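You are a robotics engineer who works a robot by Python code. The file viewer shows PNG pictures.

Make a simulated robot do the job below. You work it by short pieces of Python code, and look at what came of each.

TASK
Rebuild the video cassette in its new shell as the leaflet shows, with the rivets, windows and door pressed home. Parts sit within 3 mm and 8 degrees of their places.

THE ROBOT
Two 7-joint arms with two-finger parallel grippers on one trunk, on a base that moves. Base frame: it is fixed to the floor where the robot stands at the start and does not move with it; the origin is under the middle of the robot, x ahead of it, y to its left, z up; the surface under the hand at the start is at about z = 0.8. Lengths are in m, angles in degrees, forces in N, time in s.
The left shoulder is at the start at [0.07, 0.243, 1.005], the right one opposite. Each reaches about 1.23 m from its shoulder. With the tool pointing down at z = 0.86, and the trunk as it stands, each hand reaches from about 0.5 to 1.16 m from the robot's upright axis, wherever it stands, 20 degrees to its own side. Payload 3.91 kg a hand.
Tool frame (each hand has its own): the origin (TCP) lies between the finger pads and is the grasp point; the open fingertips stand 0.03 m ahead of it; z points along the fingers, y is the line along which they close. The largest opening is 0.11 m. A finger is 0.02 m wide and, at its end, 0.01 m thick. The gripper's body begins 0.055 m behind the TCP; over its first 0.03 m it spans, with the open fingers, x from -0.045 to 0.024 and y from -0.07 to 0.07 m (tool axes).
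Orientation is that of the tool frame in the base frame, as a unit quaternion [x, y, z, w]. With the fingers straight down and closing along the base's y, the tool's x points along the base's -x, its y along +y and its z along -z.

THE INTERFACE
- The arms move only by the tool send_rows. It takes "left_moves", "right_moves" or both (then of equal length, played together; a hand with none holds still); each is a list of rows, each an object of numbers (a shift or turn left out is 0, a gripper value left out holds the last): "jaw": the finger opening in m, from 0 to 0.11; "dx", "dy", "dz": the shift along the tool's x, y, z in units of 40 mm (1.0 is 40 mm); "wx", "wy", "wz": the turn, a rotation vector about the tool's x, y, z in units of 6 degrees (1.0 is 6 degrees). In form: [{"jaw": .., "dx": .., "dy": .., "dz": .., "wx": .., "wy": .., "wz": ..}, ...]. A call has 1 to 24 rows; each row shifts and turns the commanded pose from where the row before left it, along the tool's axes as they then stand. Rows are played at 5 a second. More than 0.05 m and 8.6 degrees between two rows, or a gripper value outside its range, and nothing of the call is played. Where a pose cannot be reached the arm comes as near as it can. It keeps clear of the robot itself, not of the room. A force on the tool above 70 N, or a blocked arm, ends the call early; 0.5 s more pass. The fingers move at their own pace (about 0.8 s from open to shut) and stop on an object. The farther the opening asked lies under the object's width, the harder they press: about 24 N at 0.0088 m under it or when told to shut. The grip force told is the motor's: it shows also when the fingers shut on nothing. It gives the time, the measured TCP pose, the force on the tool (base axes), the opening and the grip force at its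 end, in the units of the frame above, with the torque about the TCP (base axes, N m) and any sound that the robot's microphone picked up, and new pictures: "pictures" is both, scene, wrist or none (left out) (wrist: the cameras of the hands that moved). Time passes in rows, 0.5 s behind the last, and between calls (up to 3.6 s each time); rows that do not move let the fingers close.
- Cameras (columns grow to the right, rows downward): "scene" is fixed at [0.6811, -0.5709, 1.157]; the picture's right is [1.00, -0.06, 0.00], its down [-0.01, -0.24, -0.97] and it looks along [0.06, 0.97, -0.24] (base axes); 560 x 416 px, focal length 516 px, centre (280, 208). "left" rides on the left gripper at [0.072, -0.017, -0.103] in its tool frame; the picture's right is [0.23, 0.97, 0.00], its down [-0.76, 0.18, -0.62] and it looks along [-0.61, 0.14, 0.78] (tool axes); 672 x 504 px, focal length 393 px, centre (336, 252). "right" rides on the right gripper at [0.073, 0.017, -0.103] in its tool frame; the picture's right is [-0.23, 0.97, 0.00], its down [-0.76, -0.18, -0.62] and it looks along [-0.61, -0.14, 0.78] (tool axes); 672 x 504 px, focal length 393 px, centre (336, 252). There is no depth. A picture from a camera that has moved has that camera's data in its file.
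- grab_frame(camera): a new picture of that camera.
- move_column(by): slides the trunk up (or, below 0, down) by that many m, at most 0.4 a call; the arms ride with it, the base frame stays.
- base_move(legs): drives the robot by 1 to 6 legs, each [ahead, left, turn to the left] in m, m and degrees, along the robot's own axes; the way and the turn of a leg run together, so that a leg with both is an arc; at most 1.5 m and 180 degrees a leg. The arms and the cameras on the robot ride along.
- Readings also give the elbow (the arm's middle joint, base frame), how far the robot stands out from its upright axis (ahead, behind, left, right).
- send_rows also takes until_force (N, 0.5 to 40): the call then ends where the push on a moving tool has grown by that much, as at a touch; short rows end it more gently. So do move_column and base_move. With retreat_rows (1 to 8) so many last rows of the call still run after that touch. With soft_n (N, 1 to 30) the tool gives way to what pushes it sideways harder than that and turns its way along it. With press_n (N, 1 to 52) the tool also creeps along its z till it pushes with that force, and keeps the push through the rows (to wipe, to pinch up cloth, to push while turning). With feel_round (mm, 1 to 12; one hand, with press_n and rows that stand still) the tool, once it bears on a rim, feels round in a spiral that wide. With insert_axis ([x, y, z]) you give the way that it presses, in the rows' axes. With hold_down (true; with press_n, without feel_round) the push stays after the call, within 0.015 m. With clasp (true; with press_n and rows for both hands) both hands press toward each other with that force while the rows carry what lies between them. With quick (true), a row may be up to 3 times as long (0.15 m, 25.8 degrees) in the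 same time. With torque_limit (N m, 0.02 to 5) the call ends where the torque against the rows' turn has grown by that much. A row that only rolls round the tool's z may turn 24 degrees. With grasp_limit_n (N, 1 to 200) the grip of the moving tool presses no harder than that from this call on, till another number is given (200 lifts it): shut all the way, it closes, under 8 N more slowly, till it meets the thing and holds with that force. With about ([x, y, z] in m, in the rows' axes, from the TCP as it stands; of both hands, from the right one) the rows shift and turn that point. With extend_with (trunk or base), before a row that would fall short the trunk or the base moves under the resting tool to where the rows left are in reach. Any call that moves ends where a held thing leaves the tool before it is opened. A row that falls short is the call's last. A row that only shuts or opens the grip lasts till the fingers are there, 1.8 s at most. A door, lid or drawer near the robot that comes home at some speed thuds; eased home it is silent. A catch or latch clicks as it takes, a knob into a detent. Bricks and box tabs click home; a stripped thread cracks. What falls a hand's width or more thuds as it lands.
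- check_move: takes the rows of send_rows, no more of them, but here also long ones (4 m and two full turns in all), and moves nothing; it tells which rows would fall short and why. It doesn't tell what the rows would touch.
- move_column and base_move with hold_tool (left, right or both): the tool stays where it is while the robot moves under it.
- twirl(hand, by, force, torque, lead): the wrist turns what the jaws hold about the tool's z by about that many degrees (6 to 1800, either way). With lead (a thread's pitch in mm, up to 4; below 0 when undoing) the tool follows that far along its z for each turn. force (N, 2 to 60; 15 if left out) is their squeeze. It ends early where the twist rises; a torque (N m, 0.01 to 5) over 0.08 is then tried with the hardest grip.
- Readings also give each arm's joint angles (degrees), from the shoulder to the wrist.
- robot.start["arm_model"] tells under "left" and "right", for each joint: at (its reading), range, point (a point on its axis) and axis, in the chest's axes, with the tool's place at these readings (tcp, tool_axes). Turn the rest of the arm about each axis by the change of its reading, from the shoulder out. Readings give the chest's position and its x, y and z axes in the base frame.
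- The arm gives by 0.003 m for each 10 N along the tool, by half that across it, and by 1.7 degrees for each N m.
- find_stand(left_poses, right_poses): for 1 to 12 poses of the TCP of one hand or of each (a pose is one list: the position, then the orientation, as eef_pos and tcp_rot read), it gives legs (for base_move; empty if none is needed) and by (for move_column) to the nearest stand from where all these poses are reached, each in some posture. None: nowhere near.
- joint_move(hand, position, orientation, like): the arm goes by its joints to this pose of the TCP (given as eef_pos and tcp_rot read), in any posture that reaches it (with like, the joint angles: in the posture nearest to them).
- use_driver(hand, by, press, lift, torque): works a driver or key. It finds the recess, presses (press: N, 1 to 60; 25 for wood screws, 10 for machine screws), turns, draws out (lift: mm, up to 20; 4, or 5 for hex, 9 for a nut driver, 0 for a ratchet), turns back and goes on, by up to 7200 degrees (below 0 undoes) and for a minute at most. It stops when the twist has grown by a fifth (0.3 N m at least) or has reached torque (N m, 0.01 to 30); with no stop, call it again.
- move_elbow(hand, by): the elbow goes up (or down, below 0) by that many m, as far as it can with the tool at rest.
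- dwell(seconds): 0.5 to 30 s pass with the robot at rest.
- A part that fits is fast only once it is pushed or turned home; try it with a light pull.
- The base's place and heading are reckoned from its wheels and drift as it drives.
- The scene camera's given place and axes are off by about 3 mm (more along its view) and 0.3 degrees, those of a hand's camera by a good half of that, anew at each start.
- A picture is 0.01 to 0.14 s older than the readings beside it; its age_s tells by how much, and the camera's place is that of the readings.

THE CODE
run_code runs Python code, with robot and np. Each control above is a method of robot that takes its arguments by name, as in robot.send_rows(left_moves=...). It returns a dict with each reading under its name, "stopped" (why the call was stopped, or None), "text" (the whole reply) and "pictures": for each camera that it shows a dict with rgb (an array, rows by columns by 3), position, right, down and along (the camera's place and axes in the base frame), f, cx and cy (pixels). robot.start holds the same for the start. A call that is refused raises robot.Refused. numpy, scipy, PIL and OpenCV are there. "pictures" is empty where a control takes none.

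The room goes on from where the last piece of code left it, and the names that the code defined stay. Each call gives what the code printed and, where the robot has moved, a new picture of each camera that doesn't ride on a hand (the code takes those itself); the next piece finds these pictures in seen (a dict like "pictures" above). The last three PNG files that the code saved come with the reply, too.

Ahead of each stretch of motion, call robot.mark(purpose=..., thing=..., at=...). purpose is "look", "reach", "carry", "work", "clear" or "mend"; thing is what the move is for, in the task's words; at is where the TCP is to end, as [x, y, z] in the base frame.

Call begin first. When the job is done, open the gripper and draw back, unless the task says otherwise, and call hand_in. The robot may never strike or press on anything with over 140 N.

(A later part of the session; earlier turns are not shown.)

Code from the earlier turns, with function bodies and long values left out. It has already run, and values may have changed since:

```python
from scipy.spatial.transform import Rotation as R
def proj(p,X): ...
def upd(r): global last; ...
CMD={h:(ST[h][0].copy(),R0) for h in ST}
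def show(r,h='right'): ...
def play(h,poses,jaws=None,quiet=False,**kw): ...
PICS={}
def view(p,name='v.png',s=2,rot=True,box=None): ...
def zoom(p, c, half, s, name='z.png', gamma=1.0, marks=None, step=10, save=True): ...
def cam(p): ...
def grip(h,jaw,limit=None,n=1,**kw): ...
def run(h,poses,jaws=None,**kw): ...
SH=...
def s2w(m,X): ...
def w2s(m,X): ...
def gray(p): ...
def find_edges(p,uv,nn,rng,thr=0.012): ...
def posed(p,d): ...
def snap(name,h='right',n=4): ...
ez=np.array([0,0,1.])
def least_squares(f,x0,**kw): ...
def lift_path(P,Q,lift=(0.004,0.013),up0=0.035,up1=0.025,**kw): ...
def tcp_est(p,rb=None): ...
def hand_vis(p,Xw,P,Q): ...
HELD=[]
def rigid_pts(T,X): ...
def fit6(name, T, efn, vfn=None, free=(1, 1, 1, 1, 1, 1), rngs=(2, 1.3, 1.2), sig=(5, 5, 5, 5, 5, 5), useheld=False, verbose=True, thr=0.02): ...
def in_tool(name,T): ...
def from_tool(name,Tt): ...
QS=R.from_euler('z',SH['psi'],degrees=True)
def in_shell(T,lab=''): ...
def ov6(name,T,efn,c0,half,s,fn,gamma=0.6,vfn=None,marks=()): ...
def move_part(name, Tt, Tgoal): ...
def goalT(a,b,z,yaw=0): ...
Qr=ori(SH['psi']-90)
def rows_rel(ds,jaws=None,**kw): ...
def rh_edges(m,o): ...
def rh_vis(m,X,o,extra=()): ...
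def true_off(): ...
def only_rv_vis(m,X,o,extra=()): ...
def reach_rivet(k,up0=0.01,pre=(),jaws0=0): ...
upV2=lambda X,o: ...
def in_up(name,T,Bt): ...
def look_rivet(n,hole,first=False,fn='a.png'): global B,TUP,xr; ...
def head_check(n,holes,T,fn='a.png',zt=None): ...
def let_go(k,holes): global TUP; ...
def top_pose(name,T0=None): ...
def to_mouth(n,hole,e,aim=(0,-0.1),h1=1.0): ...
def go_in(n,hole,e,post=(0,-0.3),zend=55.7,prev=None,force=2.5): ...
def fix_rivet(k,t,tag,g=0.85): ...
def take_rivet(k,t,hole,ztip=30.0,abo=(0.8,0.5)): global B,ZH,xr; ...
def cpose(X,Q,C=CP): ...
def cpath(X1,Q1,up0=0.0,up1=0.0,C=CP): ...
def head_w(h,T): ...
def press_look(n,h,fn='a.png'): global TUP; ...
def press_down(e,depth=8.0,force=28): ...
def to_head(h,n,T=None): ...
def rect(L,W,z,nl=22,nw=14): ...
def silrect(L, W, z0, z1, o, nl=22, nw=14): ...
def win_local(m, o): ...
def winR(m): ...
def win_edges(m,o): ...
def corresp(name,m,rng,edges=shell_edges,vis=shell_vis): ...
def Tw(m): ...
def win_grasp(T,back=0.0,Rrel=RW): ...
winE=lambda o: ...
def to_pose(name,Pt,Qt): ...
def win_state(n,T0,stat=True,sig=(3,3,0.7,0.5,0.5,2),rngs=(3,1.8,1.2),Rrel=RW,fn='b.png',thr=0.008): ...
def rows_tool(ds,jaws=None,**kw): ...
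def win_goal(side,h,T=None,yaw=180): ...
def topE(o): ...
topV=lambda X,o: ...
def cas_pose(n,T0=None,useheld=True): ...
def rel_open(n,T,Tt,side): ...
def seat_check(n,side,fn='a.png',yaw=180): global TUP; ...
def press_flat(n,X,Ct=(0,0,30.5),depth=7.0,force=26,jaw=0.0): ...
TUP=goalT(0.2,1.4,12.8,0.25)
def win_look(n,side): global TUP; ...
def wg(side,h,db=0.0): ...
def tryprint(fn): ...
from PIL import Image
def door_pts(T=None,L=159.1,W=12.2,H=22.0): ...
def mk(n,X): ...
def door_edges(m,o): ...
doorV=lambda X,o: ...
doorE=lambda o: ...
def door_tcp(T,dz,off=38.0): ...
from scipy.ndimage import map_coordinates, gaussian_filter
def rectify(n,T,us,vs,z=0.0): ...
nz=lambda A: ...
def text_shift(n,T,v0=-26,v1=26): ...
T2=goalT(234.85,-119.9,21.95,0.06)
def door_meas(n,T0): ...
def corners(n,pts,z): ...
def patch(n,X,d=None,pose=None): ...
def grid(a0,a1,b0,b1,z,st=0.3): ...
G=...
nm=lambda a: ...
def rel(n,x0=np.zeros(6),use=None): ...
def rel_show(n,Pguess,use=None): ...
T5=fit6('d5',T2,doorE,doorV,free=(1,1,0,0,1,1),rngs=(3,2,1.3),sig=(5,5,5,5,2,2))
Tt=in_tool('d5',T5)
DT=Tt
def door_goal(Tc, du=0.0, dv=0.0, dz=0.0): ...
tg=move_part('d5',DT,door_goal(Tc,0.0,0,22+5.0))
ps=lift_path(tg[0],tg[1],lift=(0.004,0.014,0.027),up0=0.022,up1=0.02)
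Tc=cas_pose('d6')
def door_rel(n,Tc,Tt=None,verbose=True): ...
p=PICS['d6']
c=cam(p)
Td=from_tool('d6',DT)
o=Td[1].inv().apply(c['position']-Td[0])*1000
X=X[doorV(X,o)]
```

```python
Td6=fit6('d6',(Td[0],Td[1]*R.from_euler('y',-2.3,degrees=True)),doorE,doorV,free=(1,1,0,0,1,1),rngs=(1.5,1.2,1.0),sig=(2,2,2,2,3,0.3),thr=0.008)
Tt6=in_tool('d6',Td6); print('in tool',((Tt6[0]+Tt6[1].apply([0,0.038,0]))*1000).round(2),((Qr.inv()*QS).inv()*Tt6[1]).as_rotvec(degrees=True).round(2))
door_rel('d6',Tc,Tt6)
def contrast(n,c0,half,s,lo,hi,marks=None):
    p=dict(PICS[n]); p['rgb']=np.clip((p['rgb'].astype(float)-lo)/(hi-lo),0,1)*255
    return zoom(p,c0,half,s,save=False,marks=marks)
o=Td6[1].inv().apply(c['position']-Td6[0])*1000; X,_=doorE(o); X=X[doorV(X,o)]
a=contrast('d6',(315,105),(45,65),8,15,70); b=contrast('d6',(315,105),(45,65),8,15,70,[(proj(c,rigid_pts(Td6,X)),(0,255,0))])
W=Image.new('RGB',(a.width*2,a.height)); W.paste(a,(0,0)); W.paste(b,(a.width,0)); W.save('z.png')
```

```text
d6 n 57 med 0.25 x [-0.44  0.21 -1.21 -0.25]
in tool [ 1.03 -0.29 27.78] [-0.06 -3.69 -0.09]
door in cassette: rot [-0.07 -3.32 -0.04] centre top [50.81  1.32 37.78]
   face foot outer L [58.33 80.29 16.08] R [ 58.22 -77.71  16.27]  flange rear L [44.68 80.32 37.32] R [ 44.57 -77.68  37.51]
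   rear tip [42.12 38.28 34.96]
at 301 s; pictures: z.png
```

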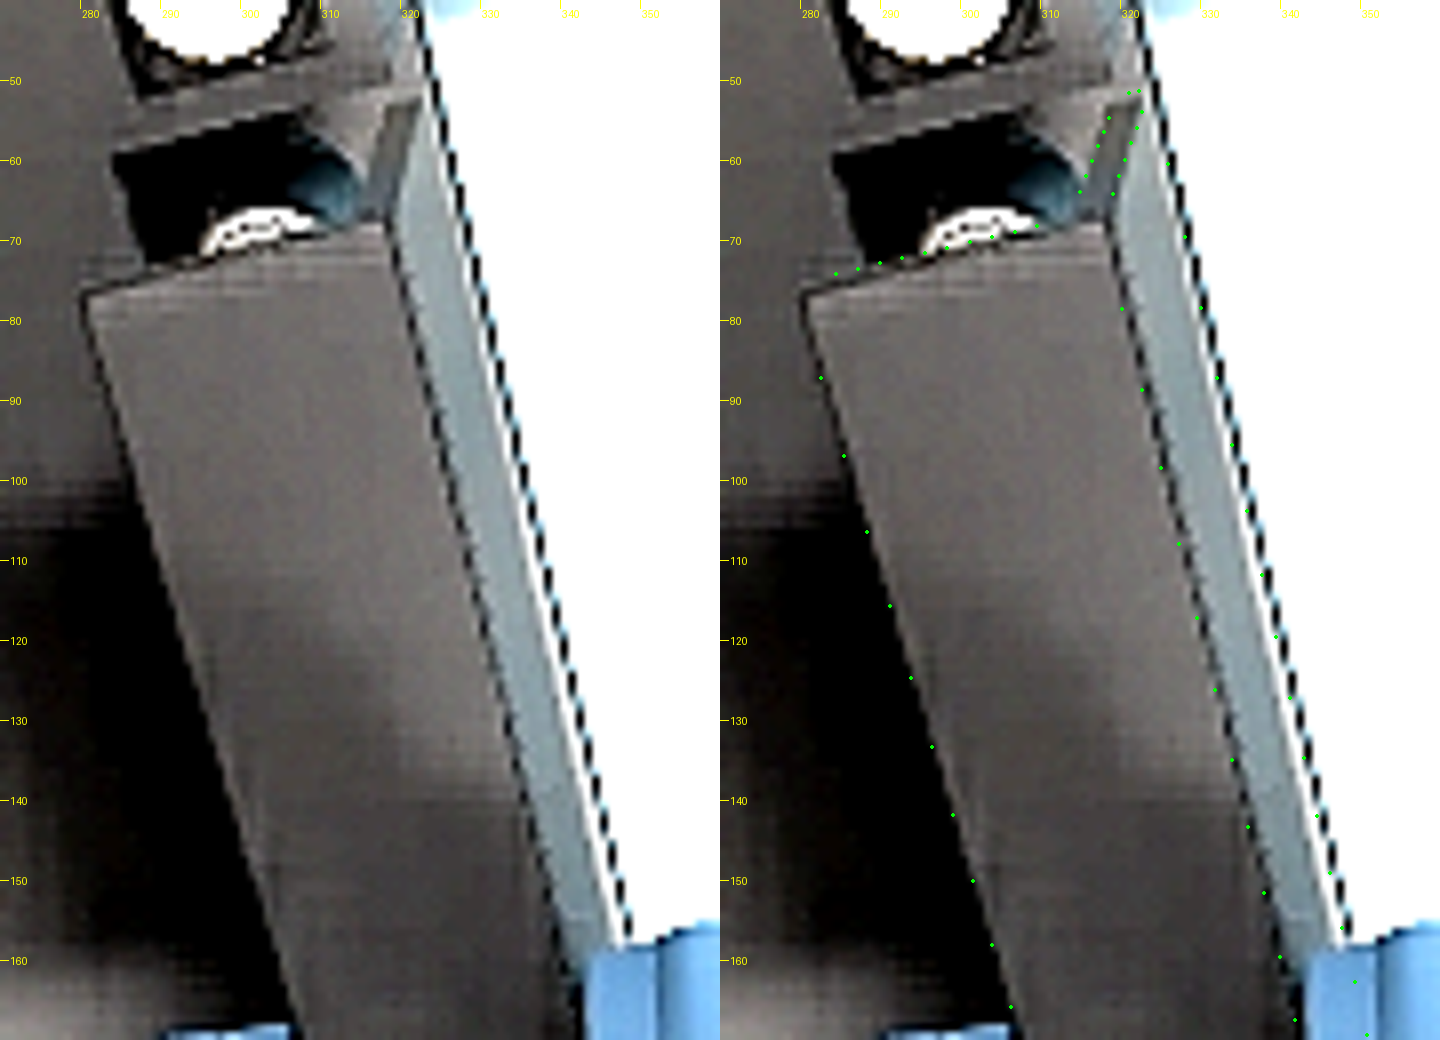

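```python
def door_from_corners(n,uvs,Tt0,sig=(1,1,0.15,0.15,5,0.15)):
    Xs=np.array([[6.22,79,-22],[4.72,79,-22],[6.22,79,0],[-6.22,79,0.]]); k=[i for i,u in enumerate(uvs) if u is not None]
    Xs=Xs[k]; uvs=np.array([uvs[i] for i in k]); c=cam(PICS[n]); T0=from_tool(n,Tt0); piv=np.array([0,0.038,0])
    def TT(x):
        Qn=T0[1]*R.from_rotvec(np.radians(x[3:])); return (T0[0]+T0[1].apply(piv+x[:3]/1000)-Qn.apply(piv),Qn)
    f=lambda x:np.r_[((proj(c,rigid_pts(TT(x),Xs))-uvs)/0.3).ravel(),x/np.array(sig)]
    x=least_squares(f,np.zeros(6)).x; Tt=in_tool(n,TT(x))
    print('res',(proj(c,rigid_pts(TT(x),Xs))-uvs).round(1).tolist(),'in tool',((Tt[0]+Tt[1].apply(piv))*1000).round(2),((Qr.inv()*QS).inv()*Tt[1]).as_rotvec(degrees=True).round(2))
    return Tt
DT5=DT
_=door_from_corners('d5',[(320.6,52.2),(316.3,53.3),(317.7,67.2),(279.2,77.2)],DT5)
DT=door_from_corners('d6',[(322.4,52.2),(318.4,53.2),(318.0,67.6),(279.8,77.0)],DT5)
door_rel('d6',Tc,DT)
tg=move_part('d6',DT,door_goal(Tc,0.1,0,22+1.3))
Pc,Qc=CMD['right']; print('move',(QS.inv().apply(tg[0]-Pc)*1000).round(2),(QS.inv().apply((tg[1]*Qc.inv()).as_rotvec(degrees=True))).round(2))
r=play('right',[(Pc+(tg[0]-Pc)*0.6+ez*0.0004,tg[1]),tg],until_force=3)
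snap('d7'); Tc=cas_pose('d7',Tc); door_rel('d7',Tc,DT)
def door_view(n,Tt,Tc,fn='z.png'):
    c=cam(PICS[n]); Td=from_tool(n,Tt); o=Td[1].inv().apply(c['position']-Td[0])*1000; X,_=doorE(o); X=X[doorV(X,o)]
    oc=Tc[1].inv().apply(c['position']-Tc[0])*1000; Xc,_=topE(oc); Xc=Xc[topV(Xc,oc)]
    a=contrast(n,(310,95),(45,60),8,12,75); b=contrast(n,(310,95),(45,60),8,12,75,[(proj(c,rigid_pts(Td,X)),(0,255,0)),(proj(c,rigid_pts(Tc,Xc)),(255,0,255))])
    W=Image.new('RGB',(a.width*2,a.height)); W.paste(a,(0,0)); W.paste(b,(a.width,0)); W.save(fn)
door_view('d7',DT,Tc)
```

```text
res [[-0.2, -0.3], [0.0, -0.4], [0.1, 0.4], [0.1, 0.2]] in tool [ 0.99 -0.17 27.78] [-0.3  -0.33  0.13]
res [[-0.0, -0.4], [-0.1, -0.4], [0.2, 0.3], [-0.0, 0.4]] in tool [ 0.9  -0.09 27.8 ] [-0.34 -1.85  0.1 ]
door in cassette: rot [-0.35 -1.48  0.15] centre top [51.14  1.19 37.94]
   face foot outer L [57.71 80.07 15.62] R [ 58.09 -77.92  16.6 ]  flange rear L [44.74 80.18 37.29] R [ 45.13 -77.82  38.27]
   rear tip [42.12 38.28 34.96]
move [ 0.02 -1.36 -2.43] [ 0.35  1.47 -0.14]
t 302.0 stopped None pos [0.6372, 0.4452, 0.8828] rot [0.621, 0.784, -0.01, -0.011] F [-0.5, 1.1, 1.0] T [0.01, 0.04, 0.0] w 0.0123 gf 12.8
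    ["right joints allow a turn about the tool's z of: [180.0, -160.0]"]
d7 n 163 med 0.17 x [-0.08 -0.01 -0.15  0.04  0.09 -0.02]
  cassette at [-0.81  1.37 12.32] rot [ 0.04  0.09 -0.25]
door in cassette: rot [ 0.   -0.2  -0.22] centre top [50.23  0.21 35.63]
   face foot outer L [56.82 79.18 13.65] R [ 56.2  -78.82  13.65]  flange rear L [44.34 79.23 35.61] R [ 43.73 -78.77  35.61]
   rear tip [41.39 37.37 33.08]
at 302 s; pictures: scene, z.png
```

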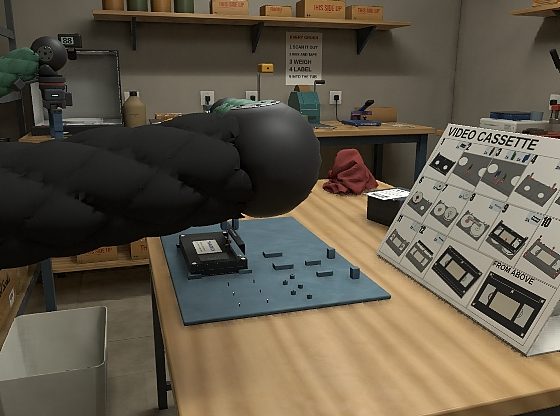

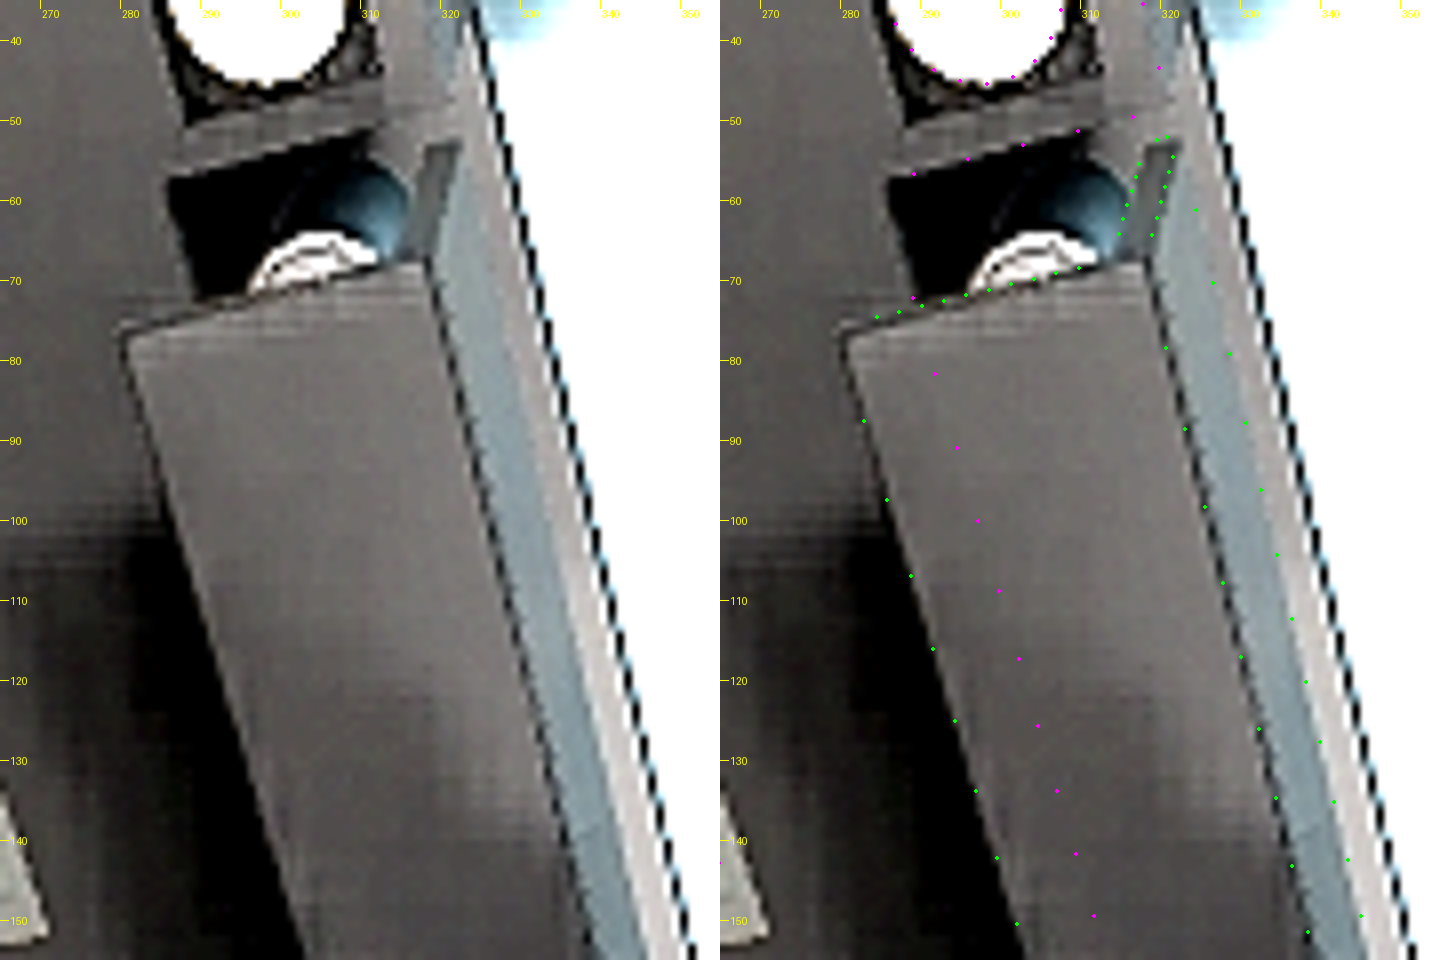

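```python
r=rows_rel([(0.1,-0.1,-2.5),(0.2,-0.2,-5.2)],until_force=2.5)
snap('d8'); Tc=cas_pose('d8',Tc); door_rel('d8',Tc,DT); door_view('d8',DT,Tc)
```

```text
t 302.9 stopped None pos [0.6367, 0.4451, 0.8803] rot [0.62, 0.784, -0.01, -0.009] F [0.8, 0.2, 0.3] T [-0.14, -0.03, 0.03] w 0.0123 gf 12.8
    ["right joints allow a turn about the tool's z of: [180.0, -160.0]"]
d8 n 163 med 0.16 x [-0.04 -0.01 -0.08  0.03  0.04 -0.01]
  cassette at [-0.8   0.54 12.32] rot [ 0.03  0.04 -0.08]
door in cassette: rot [-0.21 -0.25 -0.3 ] centre top [50.25 -0.07 32.26]
   face foot outer L [56.96 78.82 10.  ] R [ 56.13 -79.18  10.57]  flange rear L [44.46 78.96 31.95] R [ 43.64 -79.04  32.51]
   rear tip [41.46 37.09 29.57]
at 303 s; pictures: scene, z.png
```

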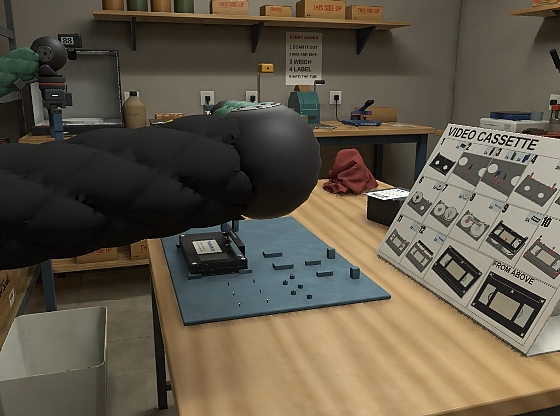

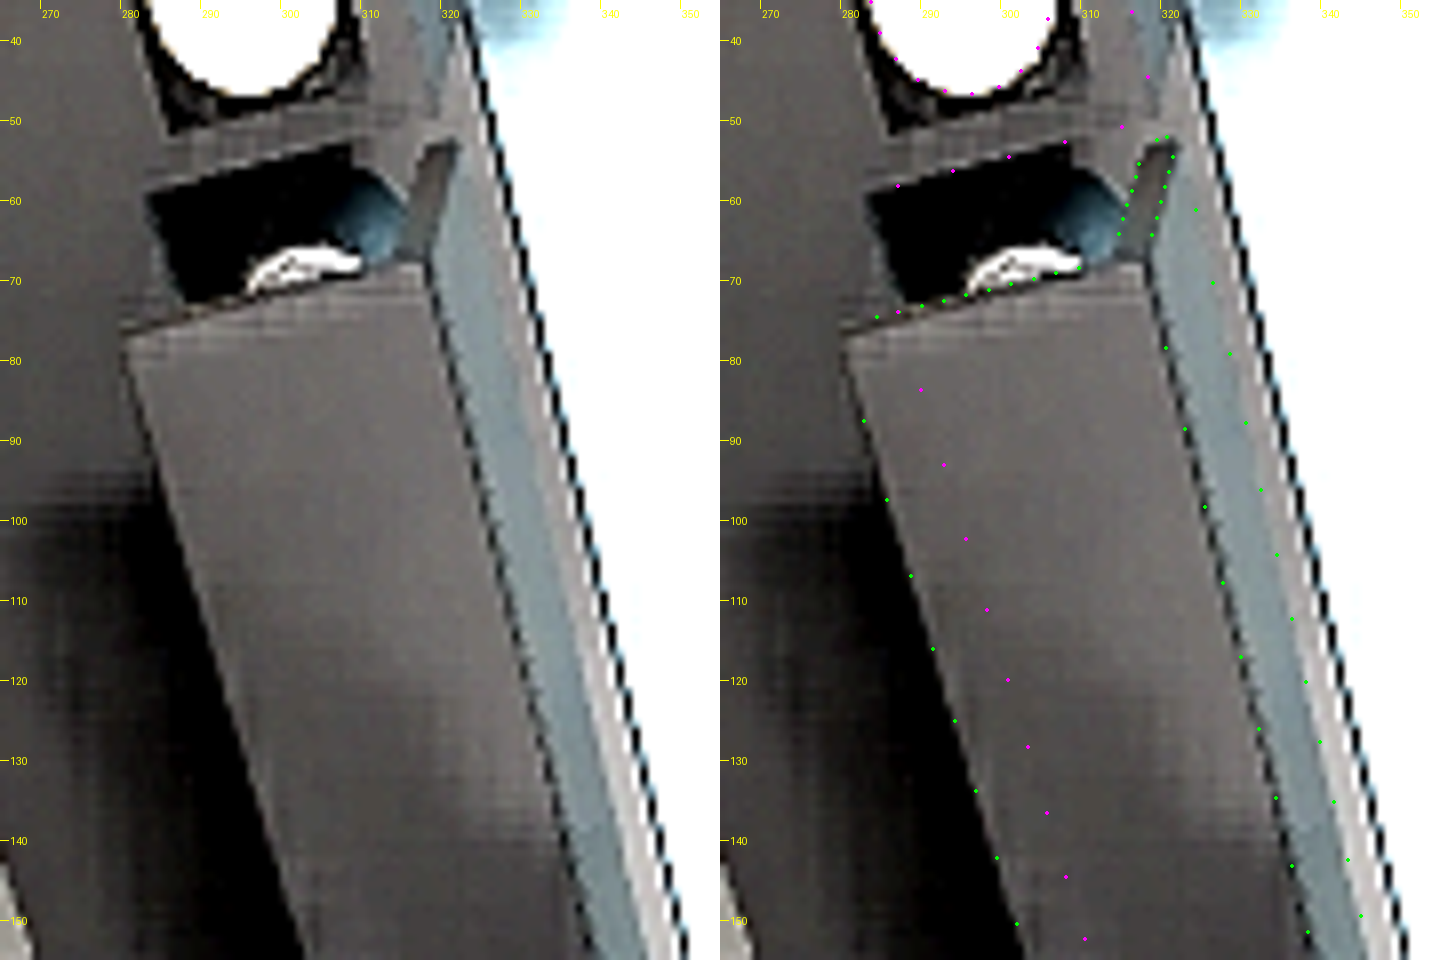

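```python
r=robot.dwell(seconds=1.0); upd(r); show(r)
snap('d9'); Tc9=cas_pose('d9',Tc); door_rel('d9',Tc9,DT)
def avg_scene(n=6):
    A=[robot.grab_frame(camera='scene')['pictures']['scene'] for i in range(n)]
    p=dict(A[0]); p['rgb']=np.mean([a['rgb'].astype(float) for a in A],0); return p
sc9=avg_scene()
zoom(sc9,(225,250),(45,35),14,'s.png',gamma=0.5)
# subpixel shifts of door features between pictures
def shift(n0,n1,c,hw,hh):
    g0=gaussian_filter(gray(PICS[n0]),0.7); g1=gaussian_filter(gray(PICS[n1]),0.7)
    Y,X=np.mgrid[c[1]-hh:c[1]+hh:0.5,c[0]-hw:c[0]+hw:0.5]
    a=map_coordinates(g0,[Y-0.5,X-0.5],order=3); a=(a-a.mean())/a.std()
    def f(x):
        b=map_coordinates(g1,[Y-0.5+x[1],X-0.5+x[0]],order=3); return ((b-b.mean())/b.std()-a).ravel()
    x=np.zeros(2)
    for it in range(10):
        J=np.array([(f(x+e*0.05)-f(x-e*0.05))/0.1 for e in np.eye(2)]).T; x-=np.linalg.lstsq(J,f(x),rcond=None)[0]
    return x.round(2),float(np.sqrt((f(x)**2).mean()).round(2))
for n in ('d5','d6','d8','d9'):
    print(n,'text',shift('d7',n,(339,228),4,8),'foot',shift('d7',n,(320.5,54),3,3),'corner',shift('d7',n,(281,78),3,3))
```

```text
t 303.9 stopped None pos [0.6373, 0.4452, 0.8787] rot [0.62, 0.784, -0.007, -0.011] F [0.1, 0.5, -0.5] T [0.01, -0.02, -0.01] w 0.0123 gf 13.2
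d9 n 165 med 0.13 x [-0.03 -0.   -0.04  0.03 -0.04 -0.02]
  cassette at [-0.15  1.12 11.93] rot [ 0.03 -0.04 -0.16]
door in cassette: rot [ 0.15 -0.25 -0.2 ] centre top [50.06 -0.09 31.68]
   face foot outer L [56.63 78.95  9.92] R [ 56.08 -79.05   9.49]  flange rear L [44.14 78.93 31.87] R [ 43.59 -79.07  31.44]
   rear tip [41.21 37.07 29.22]
s.png origin 180 215 scale 14
d5 text (array([ 0.2 , -0.11]), 0.10000000149011612) foot (array([-1.03,  0.15]), 0.3199999928474426) corner (array([2.5 , 1.56]), 1.2999999523162842)
d6 text (array([-0.02,  0.01]), 0.019999999552965164) foot (array([0.02, 0.09]), 0.23000000417232513) corner (array([ 0.16, -0.06]), 0.20999999344348907)
d8 text (array([0.05, 0.02]), 0.019999999552965164) foot (array([-0.07,  0.02]), 0.10999999940395355) corner (array([-0.3 ,  0.09]), 0.23999999463558197)
d9 text (array([0.1 , 0.06]), 0.03999999910593033) foot (array([-0.15,  0.12]), 0.14000000059604645) corner (array([-0.39, -0.12]), 0.27000001072883606)
at 304 s; pictures: scene, s.png
```

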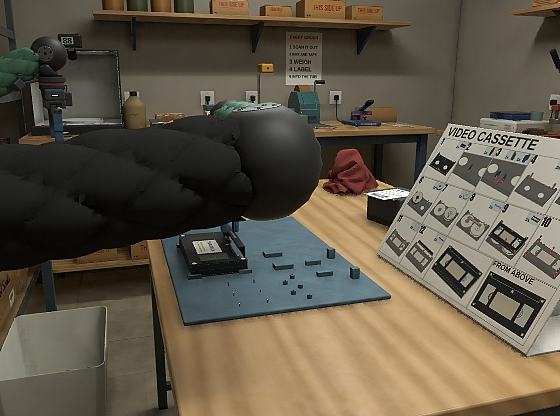

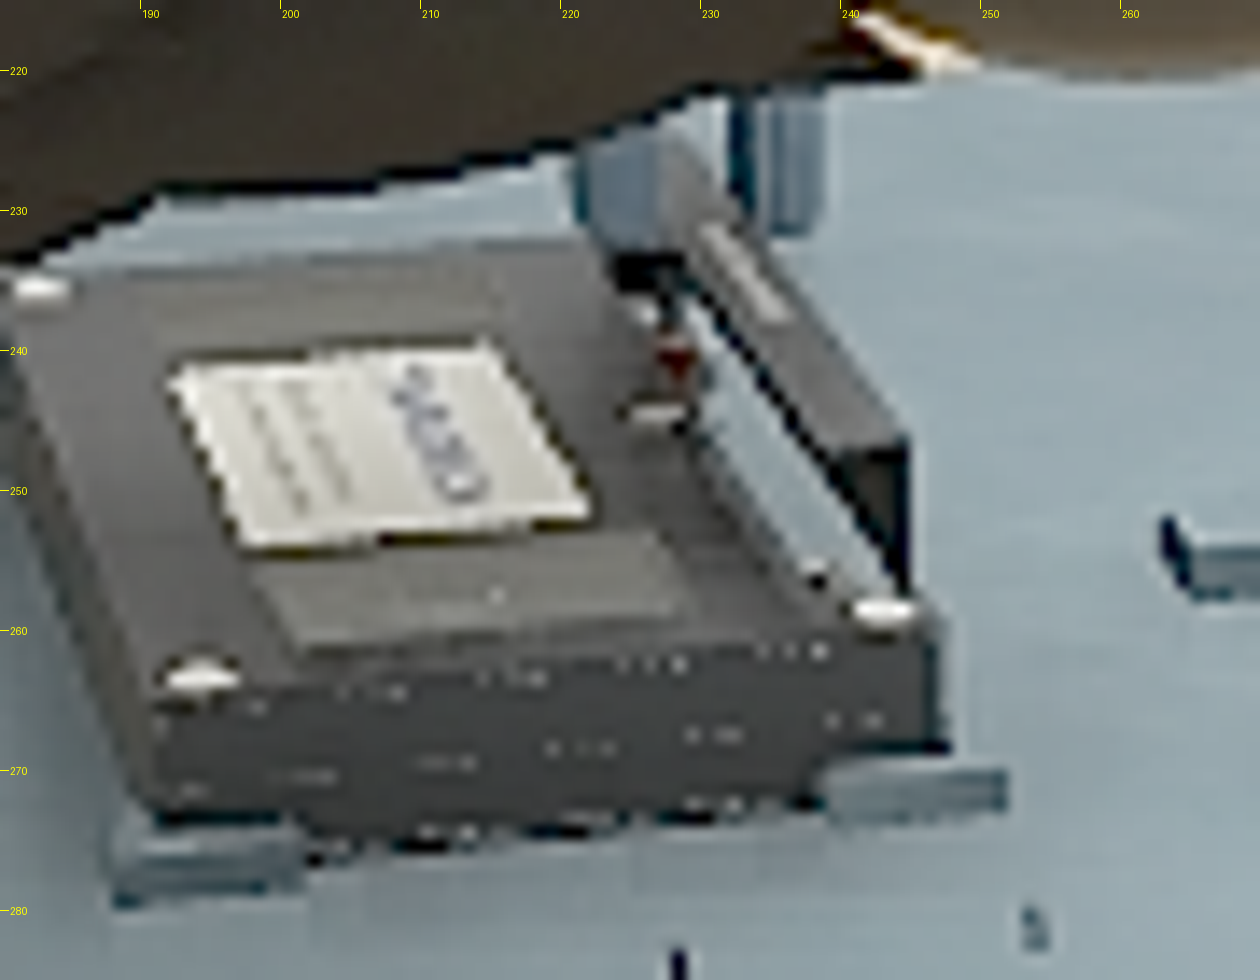

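```python
Tc=Tc9
poses=[move_part('d9',DT,door_goal(Tc,du,0,dz)) for du,dz in ((0.2,17.0),(0.2,13.0),(0.1,8.5),(-0.1,5.0))]
r=play('right',poses,until_force=3)
snap('d10'); Tc=cas_pose('d10',Tc); door_rel('d10',Tc,DT); door_view('d10',DT,Tc)
print('text',shift('d7','d10',(339,228),4,8),'foot',shift('d7','d10',(320.5,54),3,3))
view(PICS['d10'],'v.png')
```

```text
t 305.1 stopped None pos [0.6385, 0.4452, 0.8631] rot [0.617, 0.787, -0.009, -0.011] F [1.3, 1.0, 0.4] T [0.06, -0.01, 0.01] w 0.0123 gf 12.4
    ["right joints allow a turn about the tool's z of: [180.0, -160.0]"]
d10 n 135 med 0.25 x [ 0.12  0.11  0.19  0.13 -0.28 -0.01]
  cassette at [ 0.62  1.34 12.88] rot [ 0.13 -0.28 -0.28]
door in cassette: rot [0.02 0.09 0.4 ] centre top [50.63 -0.83 15.26]
   face foot outer L [56.25 78.22 -6.72] R [ 57.34 -79.78  -6.78]  flange rear L [43.88 78.13 15.3 ] R [ 44.98 -79.87  15.24]
   rear tip [41.37 36.24 12.77]
text (array([0.1 , 0.06]), 0.03999999910593033) foot (array([ 0.97, -0.14]), 0.75)
at 305 s; pictures: scene, z.png, v.png
```

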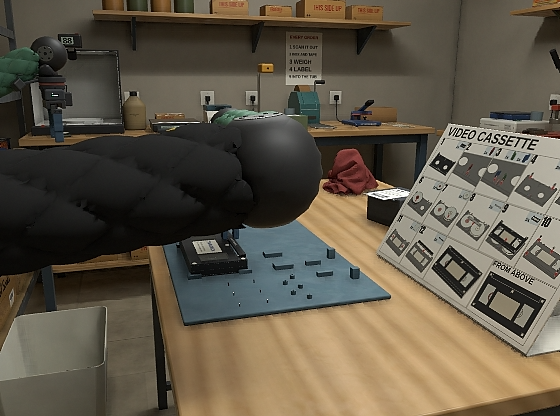

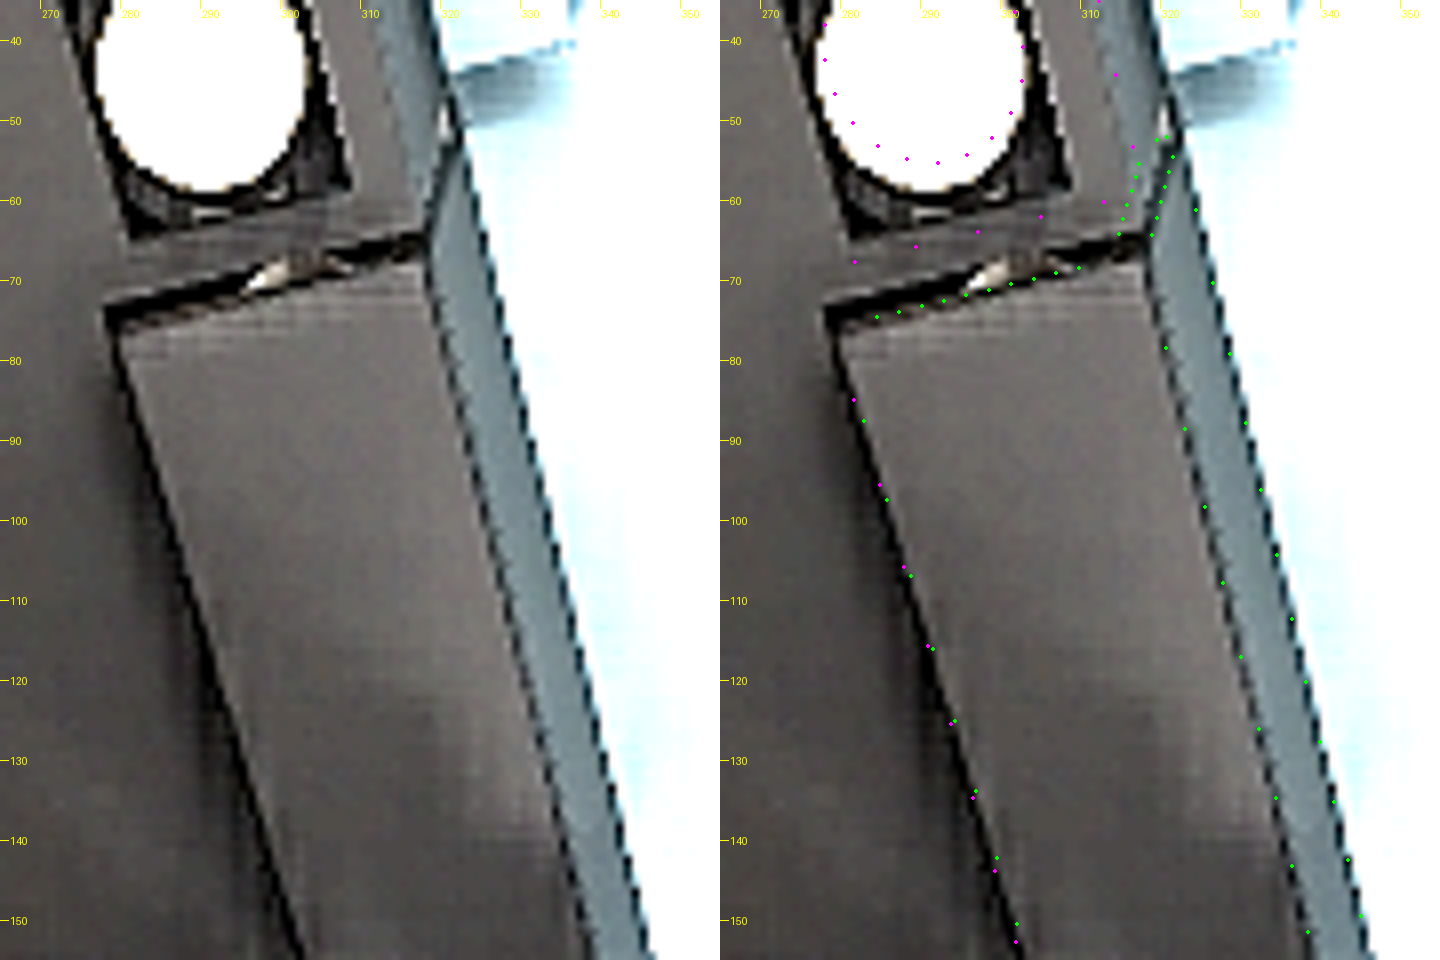

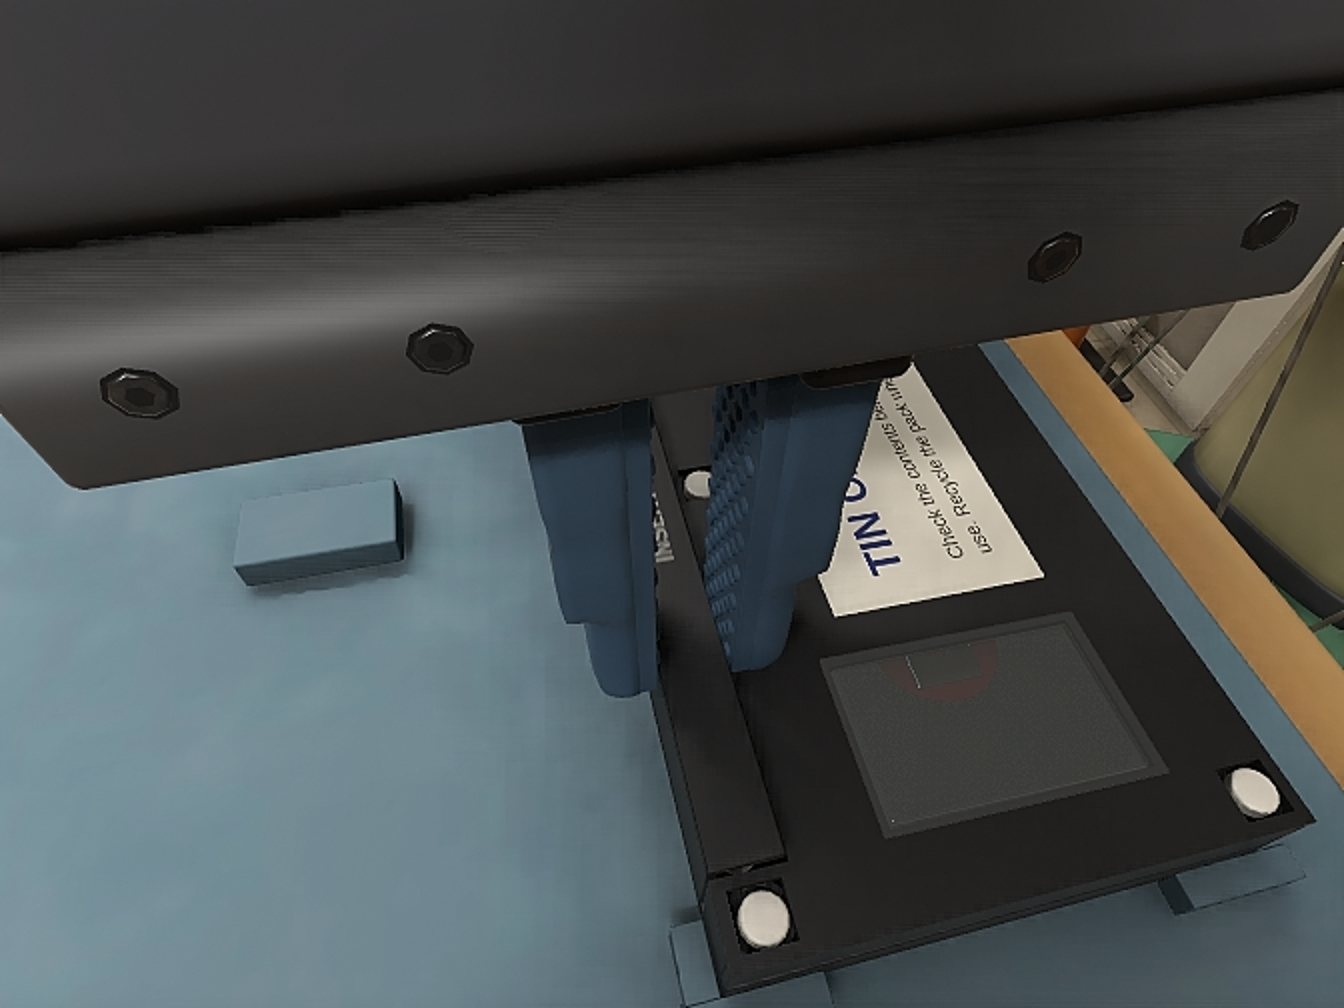

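```python
def cas_multi(n,T0,das=(0,),dbs=(-1.5,0,1.5),dzs=(-1.5,0,1.5)):
    p=PICS[n]; p['d']=np.zeros(6); p['pose']=posed(p,p['d']); c0=w2s(SH,T0[0])[0]; y=(QS.inv()*T0[1]).as_rotvec(degrees=True)[2]; out=[]
    for da in das:
      for db in dbs:
        for dz in dzs:
            T=goalT(c0[0]+da,c0[1]+db,12.8+dz,y)
            T=fit6(n,T,topE,topV,free=(1,1,1,0,0,1),rngs=(4,2.5,1.5),useheld=True,sig=(5,5,2,1,1,2),verbose=False)
            T=fit6(n,T,topE,topV,rngs=(1.5,1.2),useheld=True,sig=(5,5,1,0.2,0.2,2),verbose=False)
            c=cam(p); o=T[1].inv().apply(c['position']-T[0])*1000; X,Tn=topE(o); Xw=rigid_pts(T,X); v=hand_vis(p,Xw,*p['pose'])&topV(X,o)
            uv=proj(c,Xw[v]); t=proj(c,rigid_pts(T,X[v]+0.1*Tn[v]))-uv; t/=np.linalg.norm(t,axis=1)[:,None]; of,st=find_edges(p,uv,np.c_[-t[:,1],t[:,0]],1.2)
            out.append((((st>0.02)&(np.abs(of)<0.5)).sum(),T))
    out.sort(key=lambda q:-q[0]); print([q[0] for q in out]); in_shell(out[0][1],'cassette'); return out[0][1]
Tc=cas_multi('d10',Tc9); door_rel('d10',Tc,DT); door_view('d10',DT,Tc)
ov6('d10',Tc,topE,(200,160),(190,160),4,'o.png',gamma=0.5,vfn=topV)
```

```text
[np.int64(130), np.int64(130), np.int64(130), np.int64(100), np.int64(98), np.int64(78), np.int64(78), np.int64(78), np.int64(78)]
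cassette at [ 0.13 -0.26 12.13] rot [ 0.04 -0.01 -0.19]
door in cassette: rot [ 0.11 -0.18  0.31] centre top [51.04  0.67 16.24]
   face foot outer L [56.88 79.75 -5.58] R [ 57.74 -78.25  -5.89]  flange rear L [44.41 79.64 16.38] R [ 45.27 -78.36  16.07]
   rear tip [41.85 37.76 13.77]
o.png origin 10 0 scale 4
at 305 s; pictures: z.png, o.png
```

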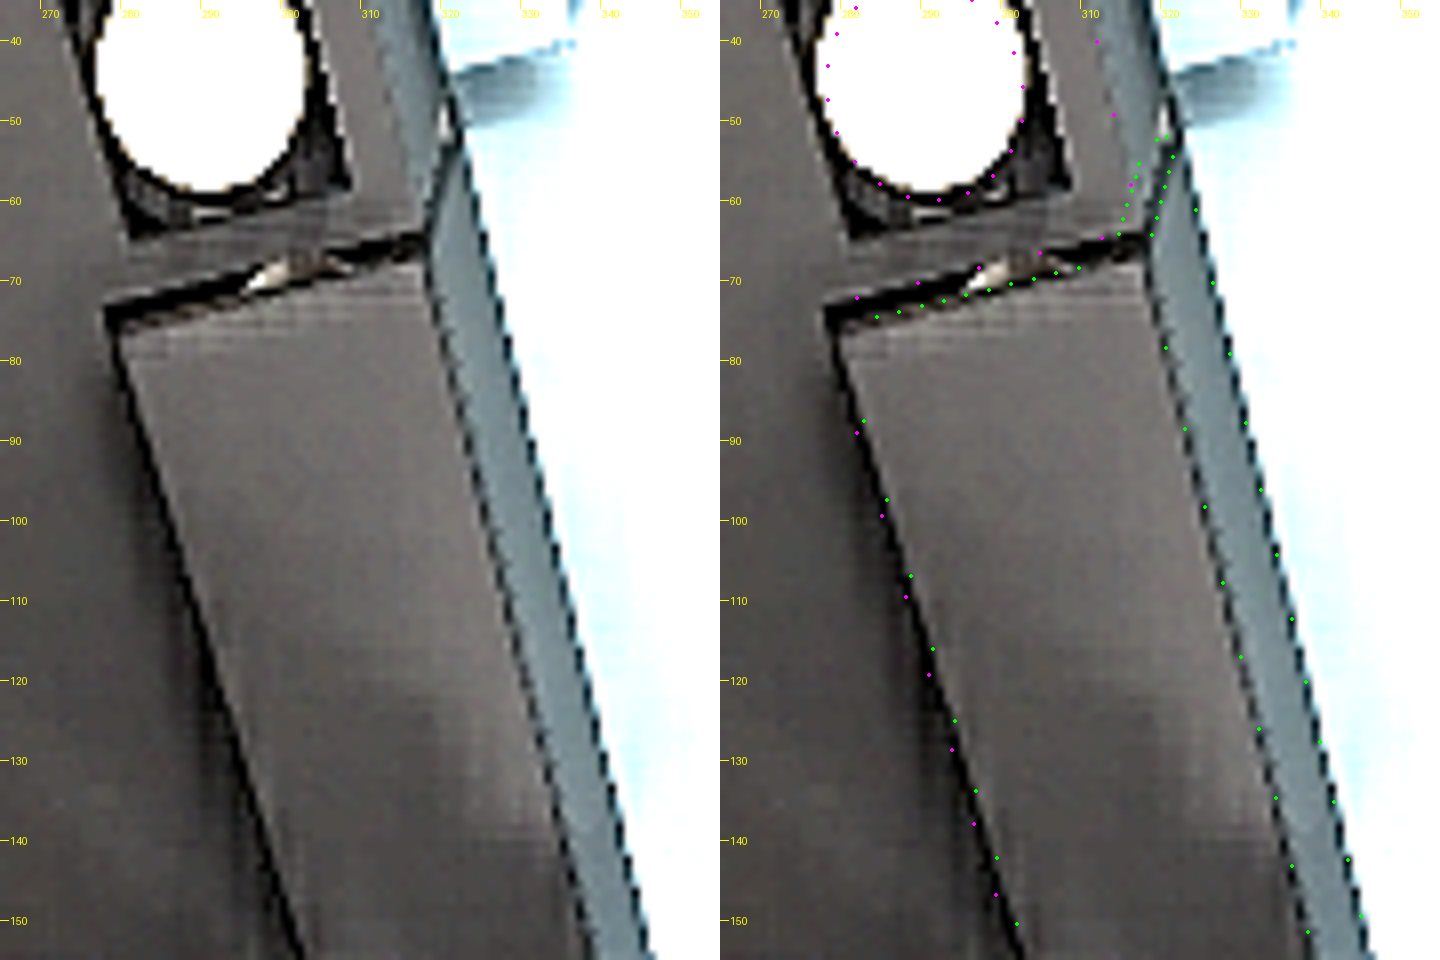

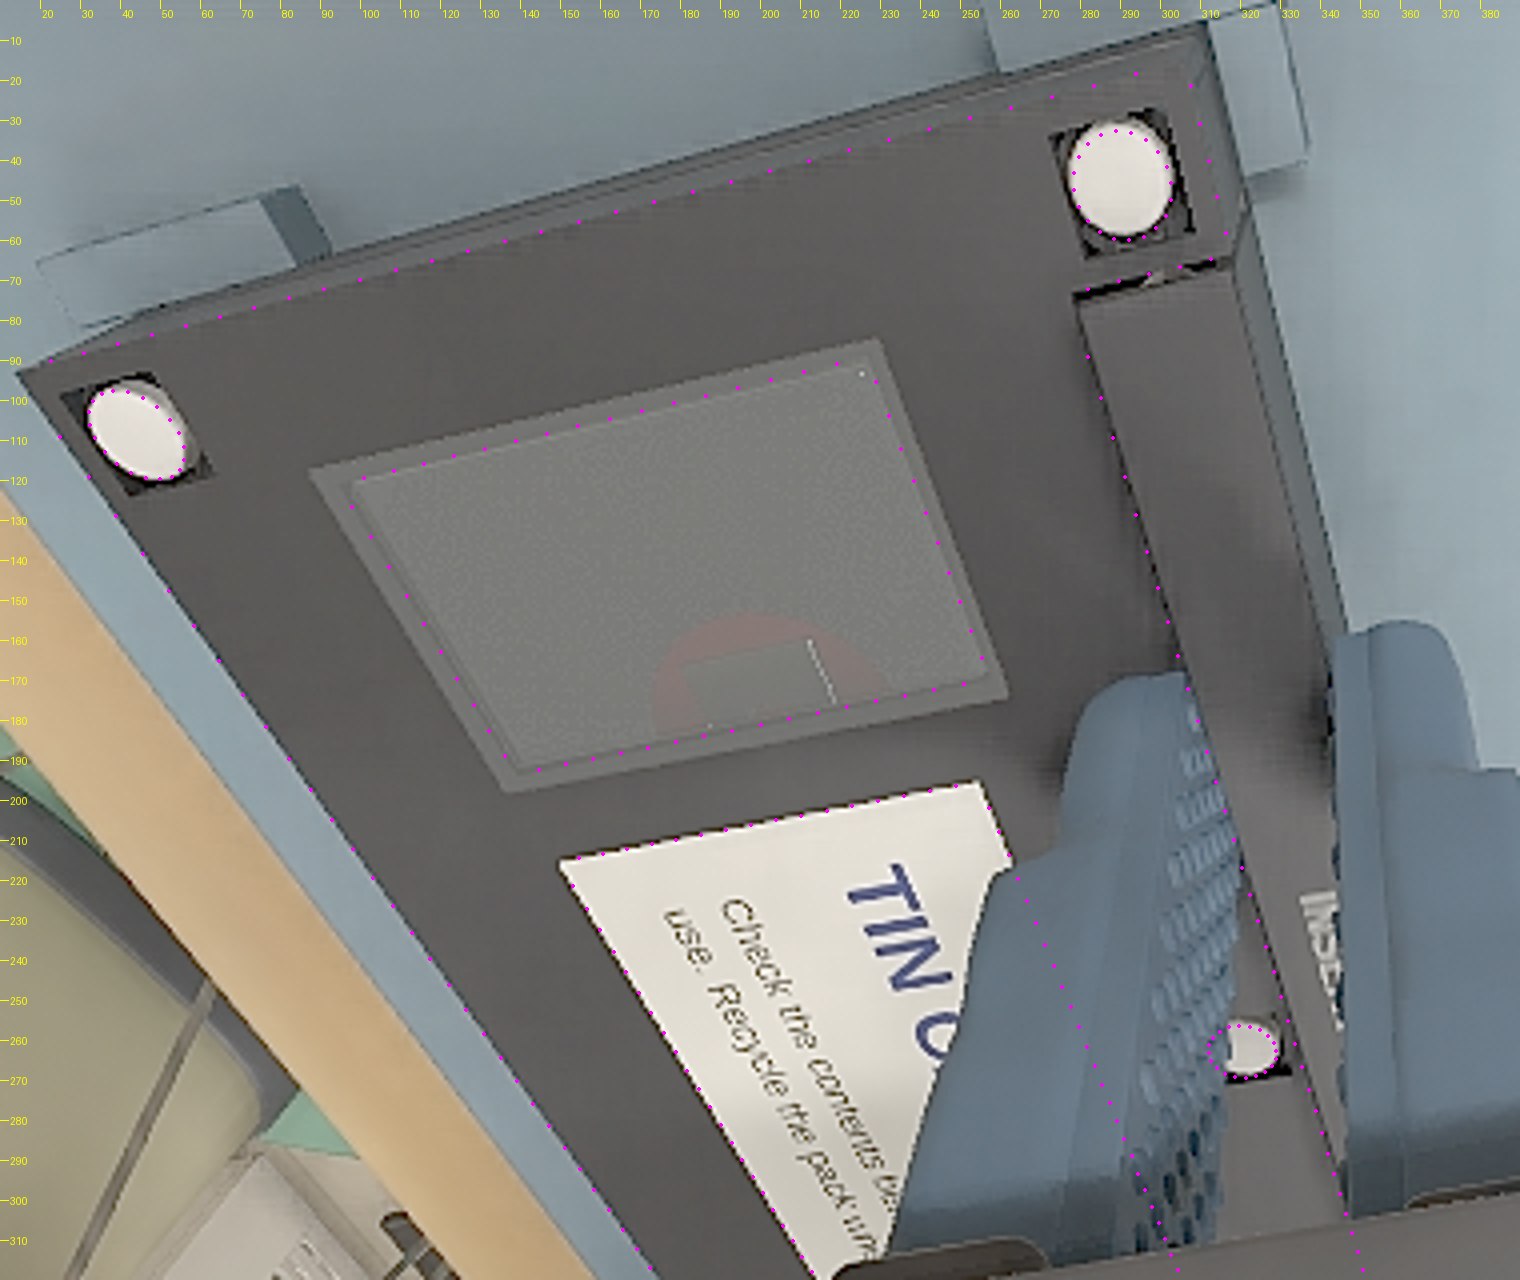

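```python
tg=move_part('d10',DT,door_goal(Tc,-0.35,0,2.9))
r=play('right',[tg,tg],until_force=3)
snap('d11'); Tc=cas_multi('d11',Tc); door_rel('d11',Tc,DT); door_view('d11',DT,Tc)
print('text',shift('d7','d11',(339,228),4,8))
```

```text
t 305.6 stopped None pos [0.6364, 0.4437, 0.8628] rot [0.621, 0.784, -0.011, -0.009] F [1.1, 0.5, 0.5] T [0.02, 0.03, 0.03] w 0.0123 gf 12.5
    ["right joints allow a turn about the tool's z of: [180.0, -160.0]"]
[np.int64(126), np.int64(126), np.int64(126), np.int64(125), np.int64(124), np.int64(109), np.int64(77), np.int64(76), np.int64(76)]
cassette at [-0.46  0.55 12.82] rot [-0.2   0.01 -0.4 ]
door in cassette: rot [-0.03 -0.11 -0.05] centre top [49.54  0.13 15.  ]
   face foot outer L [55.85 79.12 -7.02] R [ 55.71 -78.88  -6.95]  flange rear L [43.41 79.14 14.95] R [ 43.27 -78.86  15.02]
   rear tip [40.58 37.27 12.45]
text (array([0.11, 0.07]), 0.05000000074505806)
at 306 s; pictures: scene, z.png
```

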